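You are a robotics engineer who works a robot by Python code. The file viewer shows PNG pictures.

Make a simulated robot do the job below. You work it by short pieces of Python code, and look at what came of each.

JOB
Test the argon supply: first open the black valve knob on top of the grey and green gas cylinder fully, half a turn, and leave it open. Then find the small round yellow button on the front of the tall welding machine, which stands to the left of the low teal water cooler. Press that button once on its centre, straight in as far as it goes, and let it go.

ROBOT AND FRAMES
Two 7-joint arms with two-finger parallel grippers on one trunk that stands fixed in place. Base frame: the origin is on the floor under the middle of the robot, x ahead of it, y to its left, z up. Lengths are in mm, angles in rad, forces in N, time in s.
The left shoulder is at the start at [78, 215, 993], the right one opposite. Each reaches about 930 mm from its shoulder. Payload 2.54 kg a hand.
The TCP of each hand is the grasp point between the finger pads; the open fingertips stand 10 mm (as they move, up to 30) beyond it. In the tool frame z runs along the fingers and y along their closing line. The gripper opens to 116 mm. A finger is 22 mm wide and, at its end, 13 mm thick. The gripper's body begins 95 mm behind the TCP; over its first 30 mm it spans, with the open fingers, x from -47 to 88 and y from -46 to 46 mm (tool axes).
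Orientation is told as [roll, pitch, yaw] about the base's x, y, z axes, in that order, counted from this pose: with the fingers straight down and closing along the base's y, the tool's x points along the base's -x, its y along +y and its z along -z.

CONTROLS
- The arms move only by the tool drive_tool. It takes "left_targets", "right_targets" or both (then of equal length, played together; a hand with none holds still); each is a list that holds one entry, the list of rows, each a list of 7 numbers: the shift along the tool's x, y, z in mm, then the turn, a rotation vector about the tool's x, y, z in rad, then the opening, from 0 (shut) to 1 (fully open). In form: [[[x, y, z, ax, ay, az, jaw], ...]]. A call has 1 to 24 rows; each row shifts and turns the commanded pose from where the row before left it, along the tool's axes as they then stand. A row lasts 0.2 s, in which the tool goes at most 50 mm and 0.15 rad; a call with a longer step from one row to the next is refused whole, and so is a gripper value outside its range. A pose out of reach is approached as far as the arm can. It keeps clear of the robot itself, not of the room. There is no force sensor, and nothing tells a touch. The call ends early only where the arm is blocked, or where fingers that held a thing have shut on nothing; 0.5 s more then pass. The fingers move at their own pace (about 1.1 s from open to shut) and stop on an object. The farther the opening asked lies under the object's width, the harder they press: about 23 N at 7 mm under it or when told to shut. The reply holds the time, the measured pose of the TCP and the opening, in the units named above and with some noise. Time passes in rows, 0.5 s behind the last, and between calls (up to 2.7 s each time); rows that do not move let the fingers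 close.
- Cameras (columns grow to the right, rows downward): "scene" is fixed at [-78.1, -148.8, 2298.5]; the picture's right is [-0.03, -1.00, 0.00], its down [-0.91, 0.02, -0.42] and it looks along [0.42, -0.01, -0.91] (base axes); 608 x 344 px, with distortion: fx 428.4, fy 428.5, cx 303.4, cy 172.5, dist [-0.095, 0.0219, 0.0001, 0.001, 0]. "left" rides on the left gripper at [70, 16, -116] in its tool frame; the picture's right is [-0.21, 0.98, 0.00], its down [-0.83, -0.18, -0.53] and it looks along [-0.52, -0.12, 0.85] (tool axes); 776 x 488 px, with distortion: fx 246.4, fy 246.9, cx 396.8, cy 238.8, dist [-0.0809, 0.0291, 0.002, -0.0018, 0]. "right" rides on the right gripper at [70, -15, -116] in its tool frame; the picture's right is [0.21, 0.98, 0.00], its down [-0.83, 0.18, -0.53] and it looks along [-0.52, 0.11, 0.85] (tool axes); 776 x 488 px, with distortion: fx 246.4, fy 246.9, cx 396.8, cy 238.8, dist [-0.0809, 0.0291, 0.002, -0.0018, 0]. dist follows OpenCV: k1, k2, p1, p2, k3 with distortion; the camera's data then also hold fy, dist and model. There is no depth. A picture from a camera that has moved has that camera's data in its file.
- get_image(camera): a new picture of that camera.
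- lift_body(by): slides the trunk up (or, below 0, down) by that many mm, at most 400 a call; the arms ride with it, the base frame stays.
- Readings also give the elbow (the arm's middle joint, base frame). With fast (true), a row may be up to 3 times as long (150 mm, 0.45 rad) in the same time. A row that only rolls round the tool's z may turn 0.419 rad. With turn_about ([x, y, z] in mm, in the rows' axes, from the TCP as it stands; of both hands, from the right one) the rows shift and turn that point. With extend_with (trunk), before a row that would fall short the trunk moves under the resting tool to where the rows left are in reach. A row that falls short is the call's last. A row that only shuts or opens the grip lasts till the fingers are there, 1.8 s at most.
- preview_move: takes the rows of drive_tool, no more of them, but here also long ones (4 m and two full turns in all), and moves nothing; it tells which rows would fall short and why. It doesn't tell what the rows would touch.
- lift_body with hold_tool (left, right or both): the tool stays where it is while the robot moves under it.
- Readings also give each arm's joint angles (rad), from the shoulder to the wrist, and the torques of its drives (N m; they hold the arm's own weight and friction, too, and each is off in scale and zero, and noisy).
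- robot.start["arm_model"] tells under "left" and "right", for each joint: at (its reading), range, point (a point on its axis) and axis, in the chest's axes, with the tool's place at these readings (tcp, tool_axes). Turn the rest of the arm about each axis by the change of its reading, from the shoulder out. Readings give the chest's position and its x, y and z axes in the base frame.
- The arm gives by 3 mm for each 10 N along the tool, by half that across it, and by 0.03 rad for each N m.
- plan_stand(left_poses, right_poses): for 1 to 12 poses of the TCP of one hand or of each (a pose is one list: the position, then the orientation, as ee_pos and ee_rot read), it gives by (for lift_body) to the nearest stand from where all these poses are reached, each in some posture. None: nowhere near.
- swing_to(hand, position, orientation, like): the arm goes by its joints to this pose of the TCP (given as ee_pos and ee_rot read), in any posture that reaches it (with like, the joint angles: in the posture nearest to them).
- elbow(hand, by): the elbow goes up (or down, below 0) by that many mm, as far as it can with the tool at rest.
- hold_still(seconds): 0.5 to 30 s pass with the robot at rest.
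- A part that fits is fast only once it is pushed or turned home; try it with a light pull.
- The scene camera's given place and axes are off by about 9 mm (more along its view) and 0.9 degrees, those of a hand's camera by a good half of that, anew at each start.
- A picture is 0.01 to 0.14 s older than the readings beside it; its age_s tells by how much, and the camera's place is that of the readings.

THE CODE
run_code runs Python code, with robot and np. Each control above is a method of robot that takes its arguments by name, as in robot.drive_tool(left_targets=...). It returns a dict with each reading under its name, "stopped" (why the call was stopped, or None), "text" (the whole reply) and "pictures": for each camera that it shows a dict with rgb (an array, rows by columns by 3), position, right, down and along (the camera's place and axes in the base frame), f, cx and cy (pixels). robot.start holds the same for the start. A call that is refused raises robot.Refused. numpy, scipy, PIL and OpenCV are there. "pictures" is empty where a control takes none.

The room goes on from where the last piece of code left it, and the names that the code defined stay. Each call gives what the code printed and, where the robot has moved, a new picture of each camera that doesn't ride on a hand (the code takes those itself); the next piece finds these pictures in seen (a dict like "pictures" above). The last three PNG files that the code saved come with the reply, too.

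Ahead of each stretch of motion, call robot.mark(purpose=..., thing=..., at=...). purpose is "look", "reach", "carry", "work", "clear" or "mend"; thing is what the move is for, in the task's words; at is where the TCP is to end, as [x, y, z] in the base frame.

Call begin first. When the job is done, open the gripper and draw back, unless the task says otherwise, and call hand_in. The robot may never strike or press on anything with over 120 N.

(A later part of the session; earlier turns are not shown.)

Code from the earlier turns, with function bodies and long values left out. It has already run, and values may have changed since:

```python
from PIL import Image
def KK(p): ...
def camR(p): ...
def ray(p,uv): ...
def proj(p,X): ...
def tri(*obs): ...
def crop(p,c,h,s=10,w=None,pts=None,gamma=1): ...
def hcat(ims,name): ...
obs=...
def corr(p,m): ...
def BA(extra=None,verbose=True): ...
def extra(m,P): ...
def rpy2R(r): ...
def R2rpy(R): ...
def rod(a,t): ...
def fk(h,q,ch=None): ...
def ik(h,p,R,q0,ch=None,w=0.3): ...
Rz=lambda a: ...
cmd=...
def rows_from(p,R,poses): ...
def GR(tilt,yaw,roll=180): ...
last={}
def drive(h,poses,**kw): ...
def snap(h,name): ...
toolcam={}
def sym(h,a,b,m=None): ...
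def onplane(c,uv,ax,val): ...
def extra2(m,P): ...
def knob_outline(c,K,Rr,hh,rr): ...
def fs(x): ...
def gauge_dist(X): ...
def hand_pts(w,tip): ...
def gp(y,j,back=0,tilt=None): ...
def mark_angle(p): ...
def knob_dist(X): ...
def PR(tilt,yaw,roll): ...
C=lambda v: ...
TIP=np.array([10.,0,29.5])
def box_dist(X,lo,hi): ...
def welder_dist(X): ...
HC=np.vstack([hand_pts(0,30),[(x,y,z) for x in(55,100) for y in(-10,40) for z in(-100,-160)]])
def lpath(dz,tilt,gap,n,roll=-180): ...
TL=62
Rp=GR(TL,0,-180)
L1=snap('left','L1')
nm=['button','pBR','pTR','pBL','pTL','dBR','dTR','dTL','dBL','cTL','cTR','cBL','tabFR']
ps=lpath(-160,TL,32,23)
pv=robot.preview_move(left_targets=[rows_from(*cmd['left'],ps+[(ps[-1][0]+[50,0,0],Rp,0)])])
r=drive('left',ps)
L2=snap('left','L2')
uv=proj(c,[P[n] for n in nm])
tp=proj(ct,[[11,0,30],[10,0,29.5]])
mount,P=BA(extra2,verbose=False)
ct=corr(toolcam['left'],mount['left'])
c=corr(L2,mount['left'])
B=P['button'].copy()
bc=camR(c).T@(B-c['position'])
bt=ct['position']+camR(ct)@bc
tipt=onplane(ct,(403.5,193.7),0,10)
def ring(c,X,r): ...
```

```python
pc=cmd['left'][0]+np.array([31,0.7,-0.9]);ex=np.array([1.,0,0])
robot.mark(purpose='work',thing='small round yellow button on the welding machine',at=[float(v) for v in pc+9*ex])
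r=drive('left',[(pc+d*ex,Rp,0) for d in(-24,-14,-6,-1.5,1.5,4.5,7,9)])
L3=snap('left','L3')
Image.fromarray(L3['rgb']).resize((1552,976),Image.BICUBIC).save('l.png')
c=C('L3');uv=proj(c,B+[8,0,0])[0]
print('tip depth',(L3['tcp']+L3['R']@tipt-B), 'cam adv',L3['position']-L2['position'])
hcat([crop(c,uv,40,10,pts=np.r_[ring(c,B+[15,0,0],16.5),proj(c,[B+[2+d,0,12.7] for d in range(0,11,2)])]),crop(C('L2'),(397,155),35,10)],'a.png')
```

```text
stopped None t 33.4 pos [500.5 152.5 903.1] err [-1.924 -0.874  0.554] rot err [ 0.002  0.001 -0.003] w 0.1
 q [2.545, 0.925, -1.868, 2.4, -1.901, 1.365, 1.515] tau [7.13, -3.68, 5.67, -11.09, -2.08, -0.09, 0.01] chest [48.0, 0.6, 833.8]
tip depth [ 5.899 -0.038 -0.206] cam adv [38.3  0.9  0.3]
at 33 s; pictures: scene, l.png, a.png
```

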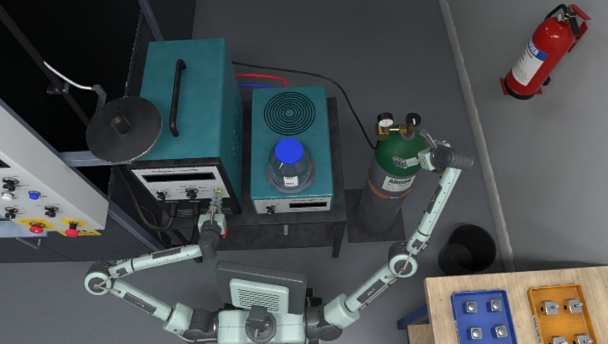

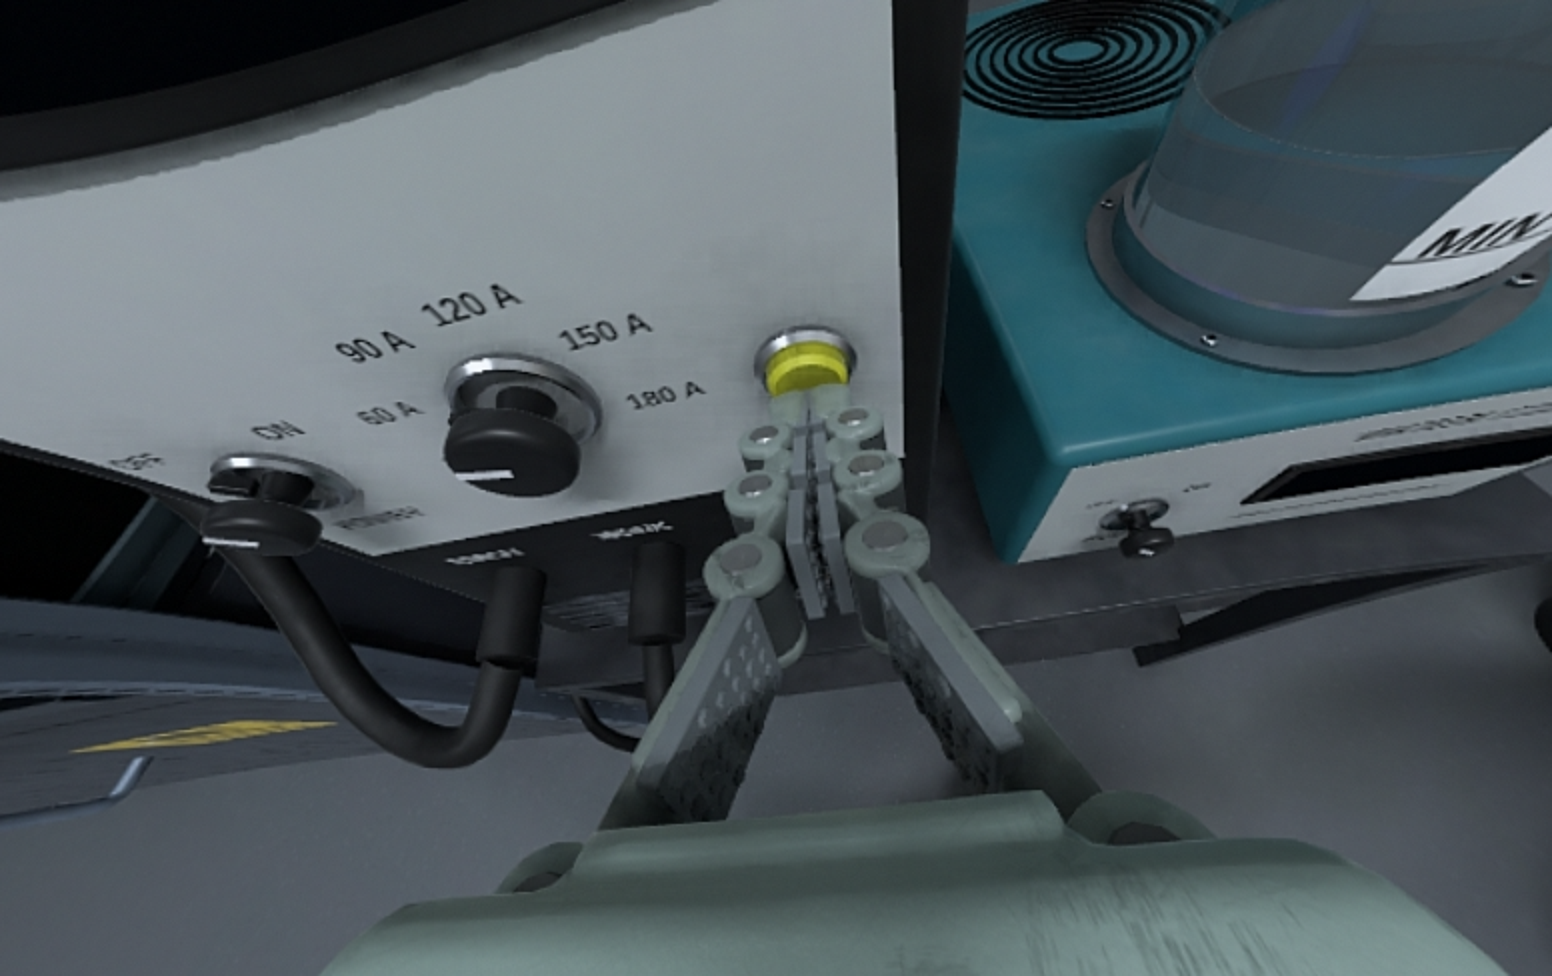

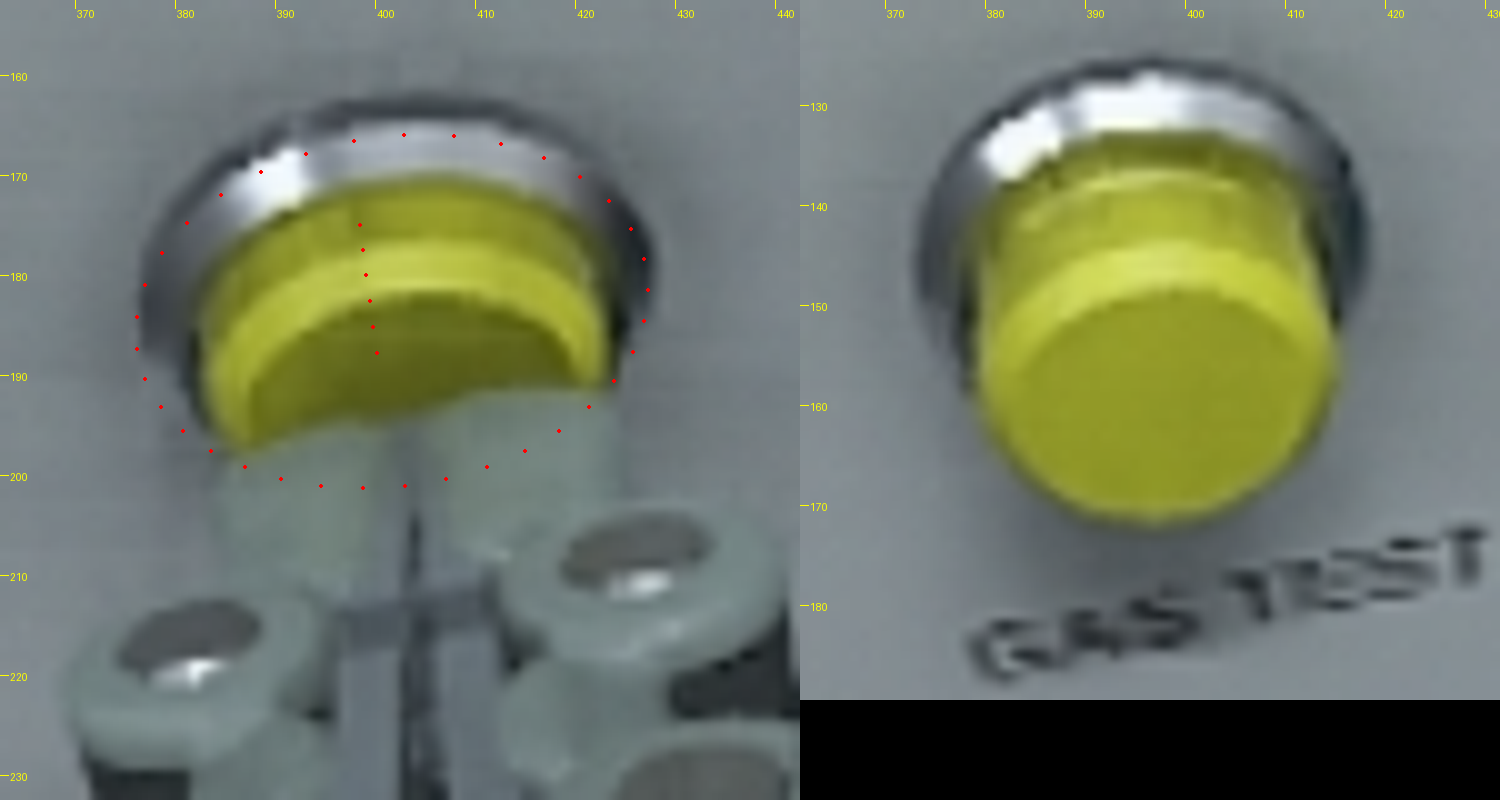

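```python
robot.mark(purpose='work',thing='small round yellow button on the welding machine',at=[float(v) for v in pc+9*ex])
r=drive('left',[(pc+d*ex,Rp,0) for d in(11,13)])
L4=snap('left','L4')
print('tip depth',(L4['tcp']+L4['R']@tipt-B), 'cam adv',L4['position']-L3['position'])
hcat([crop(L3,(402,190),36,11),crop(L4,(402,190),36,11)],'a.png')
for p in(L3,L4):
    g=p['rgb'][158:198,401:406].astype(float).mean(1);print((g[:,1]-g[:,2]).round().astype(int))
```

```text
stopped None t 34.2 pos [500.9 152.5 903.2] err [-5.524 -0.874  0.654] rot err [ 0.003  0.004 -0.   ] w 0.1
 q [2.541, 0.925, -1.866, 2.395, -1.899, 1.365, 1.511] tau [7.62, -3.25, 4.8, -14.64, -3.35, -0.34, 0.04] chest [46.8, 0.4, 832.5]
tip depth [ 6.284  0.053 -0.198] cam adv [ 0.4  0.8 -1. ]
[ -4  -4  -4  -4  -4  -5  -6  -7  -8  -9  -8   3  30  65  93 106 109 109
 111 113 116 118 117 111  99  87  81  78  77  76  73  70  69  68  65  54
  36  17   8   5]
[ -4  -4  -4  -3  -3  -4  -5  -6  -8  -9  -9  -4  15  46  74  89  94  96
  98 100 102 102 102  99  92  84  75  71  71  69  67  65  64  62  59  50
  33  16   7   5]
at 34 s; pictures: scene, a.png
```

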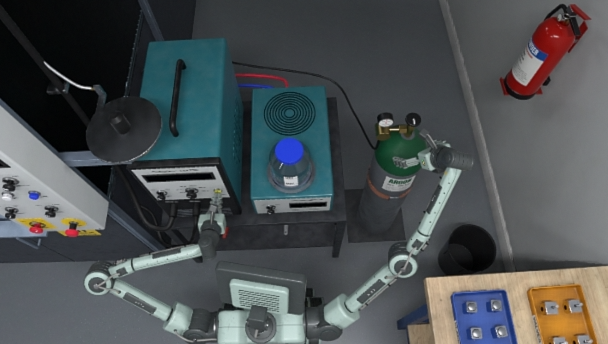

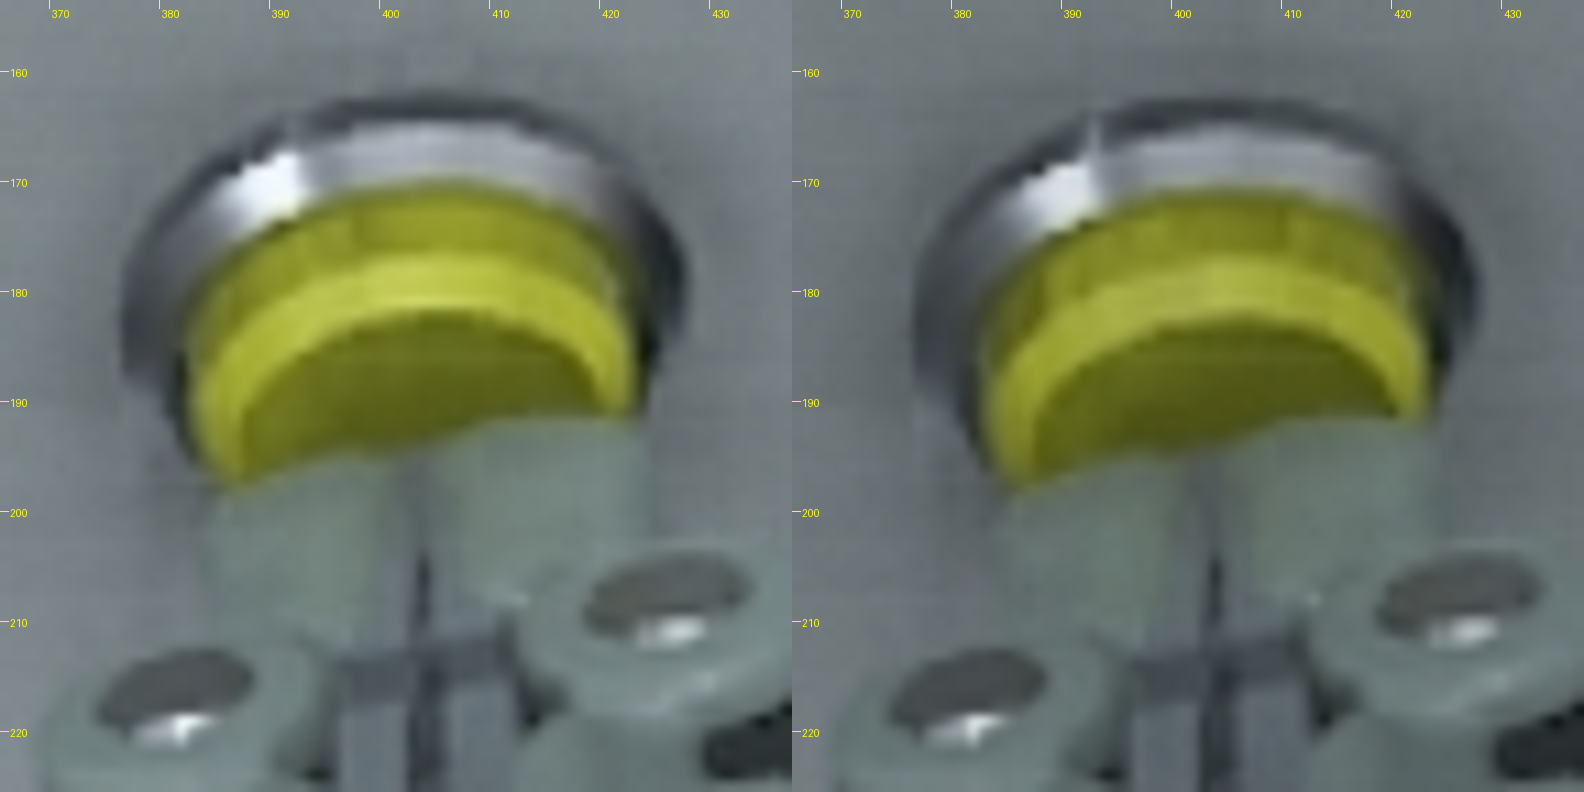

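```python
out=[(pc+d*ex,Rp,0) for d in(7,-3,-16,-29)]
pa=out[-1][0];pb=np.array([405,160,915.])
for u,j in zip((.22,.46,.68,.86,.96,1),(.1,.35,.6,.85,1,1)):
    out.append((pa*(1-u)+pb*u,GR(TL+(45-TL)*u,0,-180),j))
pv=robot.preview_move(left_targets=[rows_from(*cmd['left'],out)]);print(pv['text'])
print([round(welder_dist(hand_pts(116*j,29)@R.T+p).min()) for p,R,j in out])
assert 'every row' in pv['text']
robot.mark(purpose='clear',thing='small round yellow button on the welding machine',at=[float(v) for v in pb])
r=drive('left',out);print(r['left_elbow'])
L5=snap('left','L5');R9=snap('right','R9');print('mark',mark_angle(R9))
Image.fromarray(L5['rgb']).resize((1552,976),Image.BICUBIC).save('l.png')
Image.fromarray(R9['rgb']).resize((1552,976),Image.BICUBIC).save('r.png')
c=C('L5');hcat([crop(c,proj(c,B+[7,0,0])[0],35,10,pts=np.r_[ring(c,B,11),ring(c,B+[15,0,0],16.5)])],'a.png')
```

```text
every row is in reach
[0, 3, 16, 29, 43, 51, 55, 62, 68, 71]
stopped None t 36.5 pos [404.8 160.  915.7] err [-0.2  0.   0.7] rot err [-0.003 -0.003 -0.005] w 115.5
 q [2.642, 0.967, -1.653, 2.358, -1.349, 1.559, 1.381] tau [6.12, -3.77, 4.28, -10.19, -1.1, -0.15, 0.01] chest [47.4, 0.1, 833.9]
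[181.5, 492.0, 1020.8]
mark (179.7, array([ 711.3, -550.2]), array([ 722.8, -550.3]))
at 37 s; pictures: scene, l.png, r.png, a.png
```

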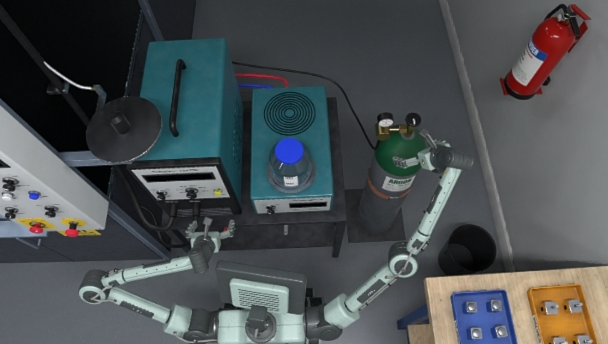

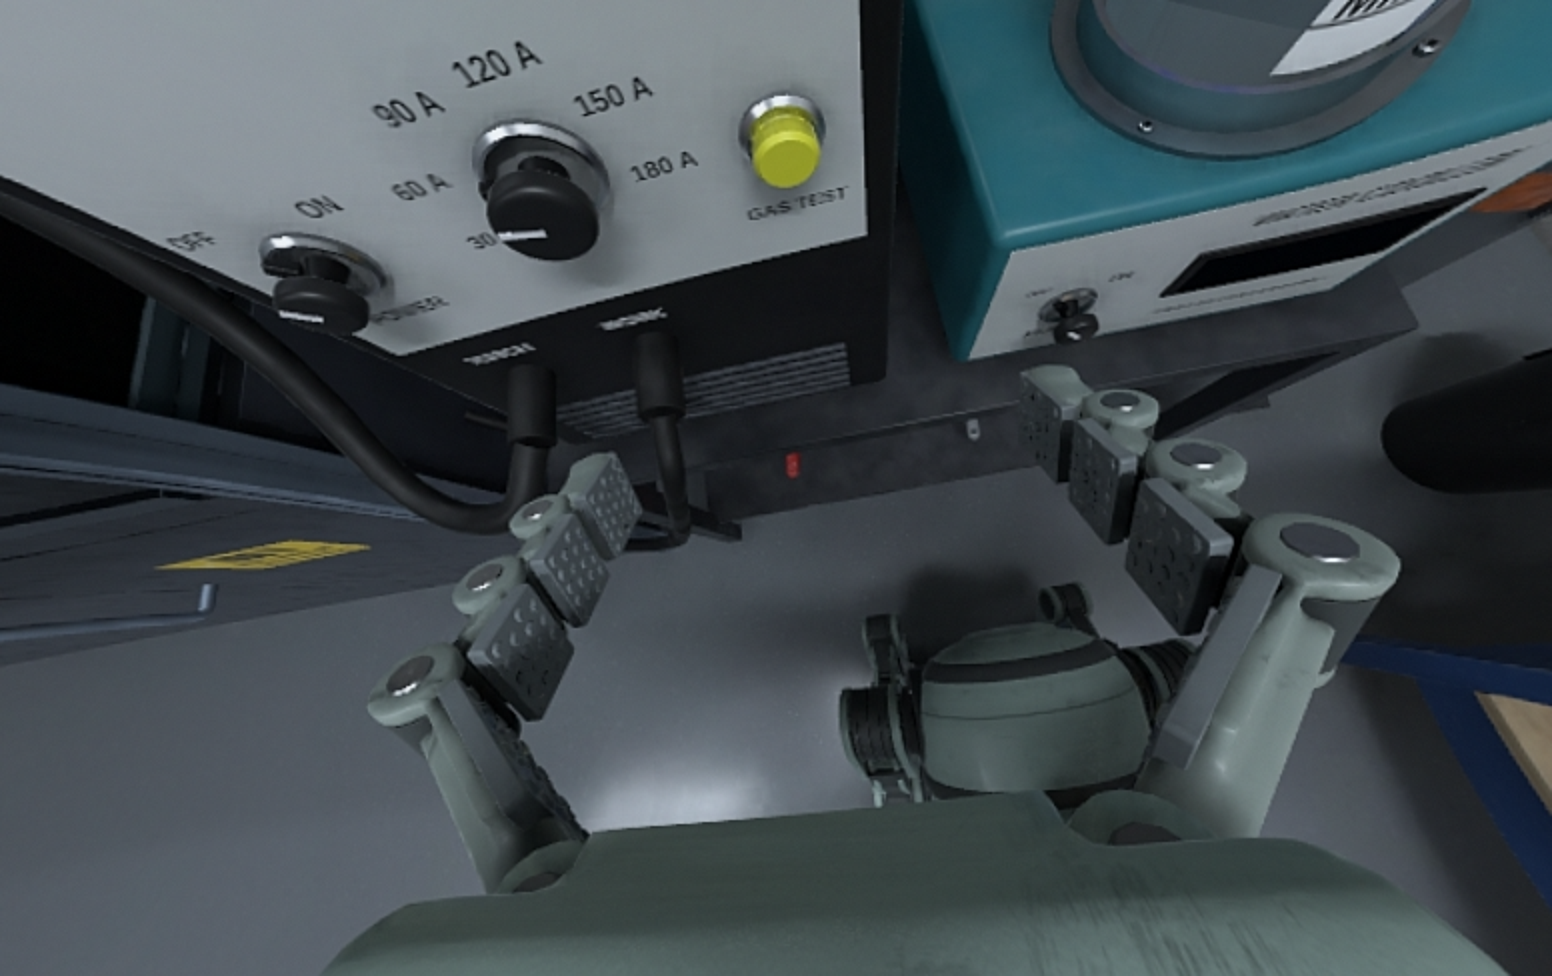

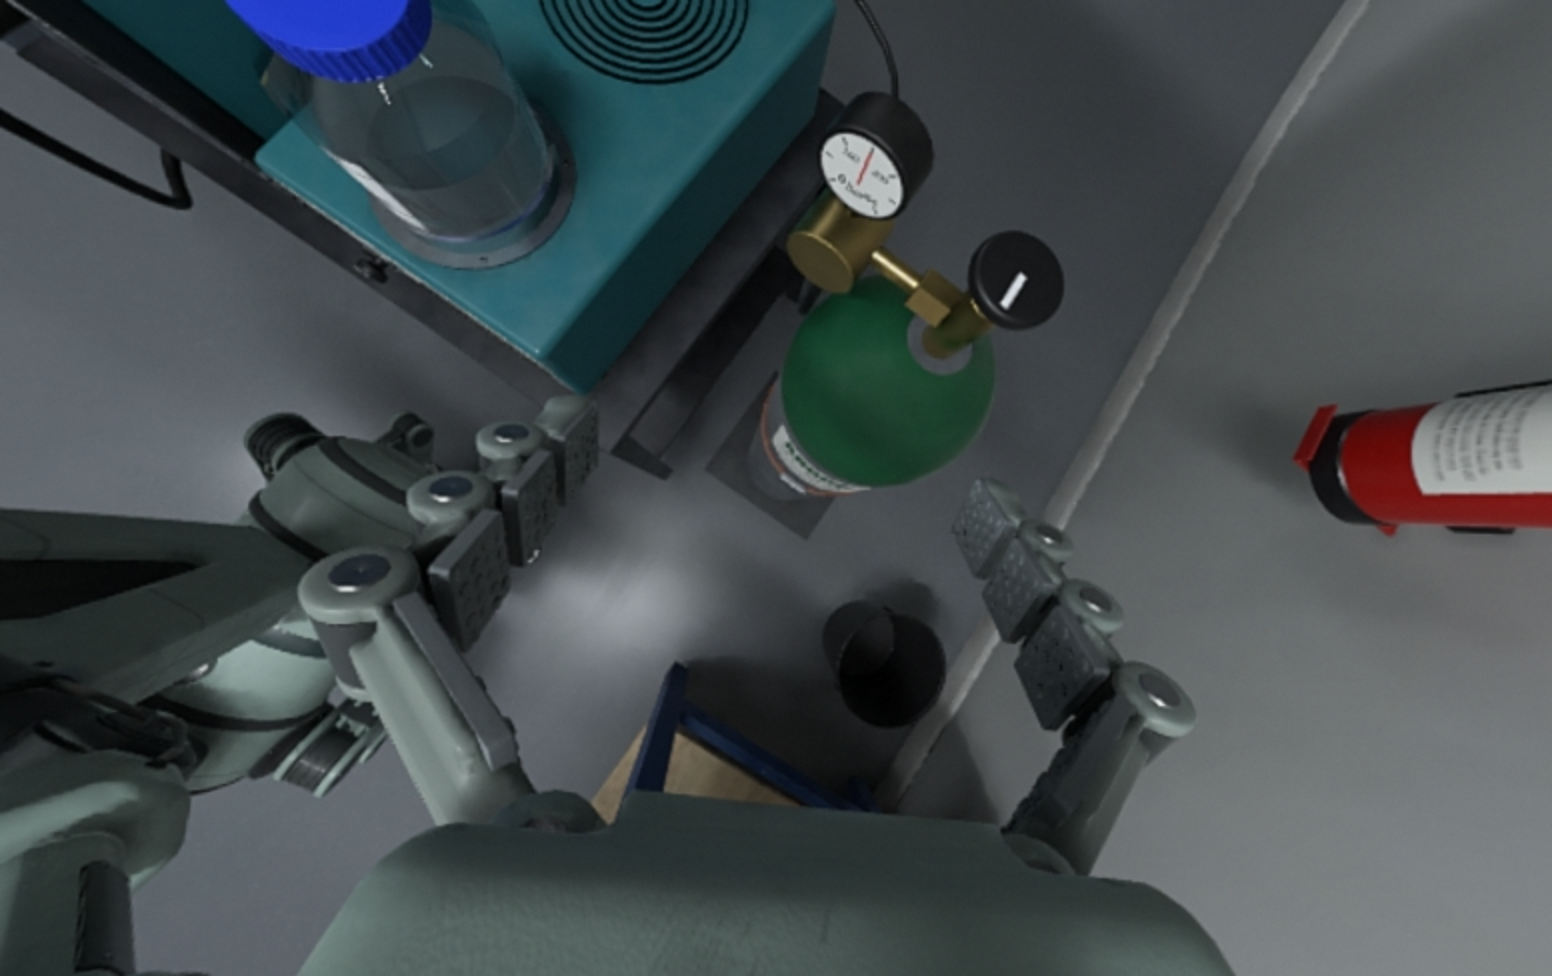

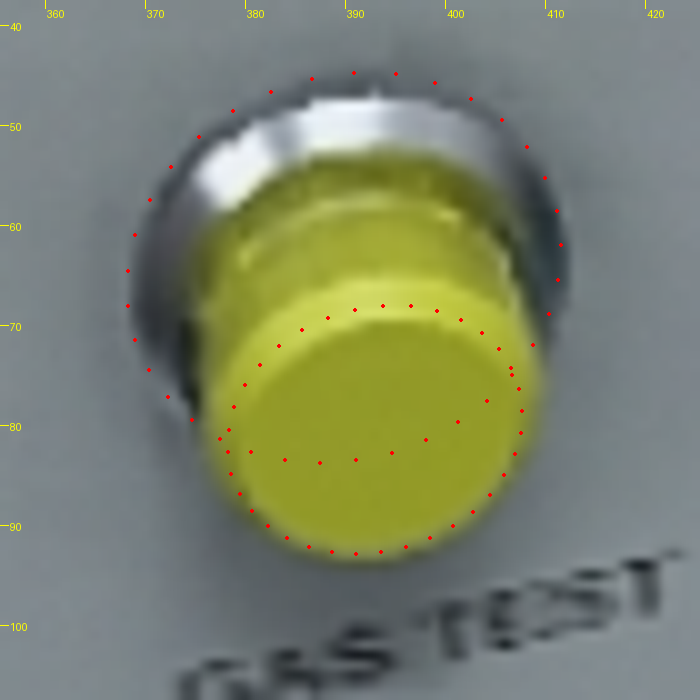

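Request:
hand_in()

```text
Handed in.
```

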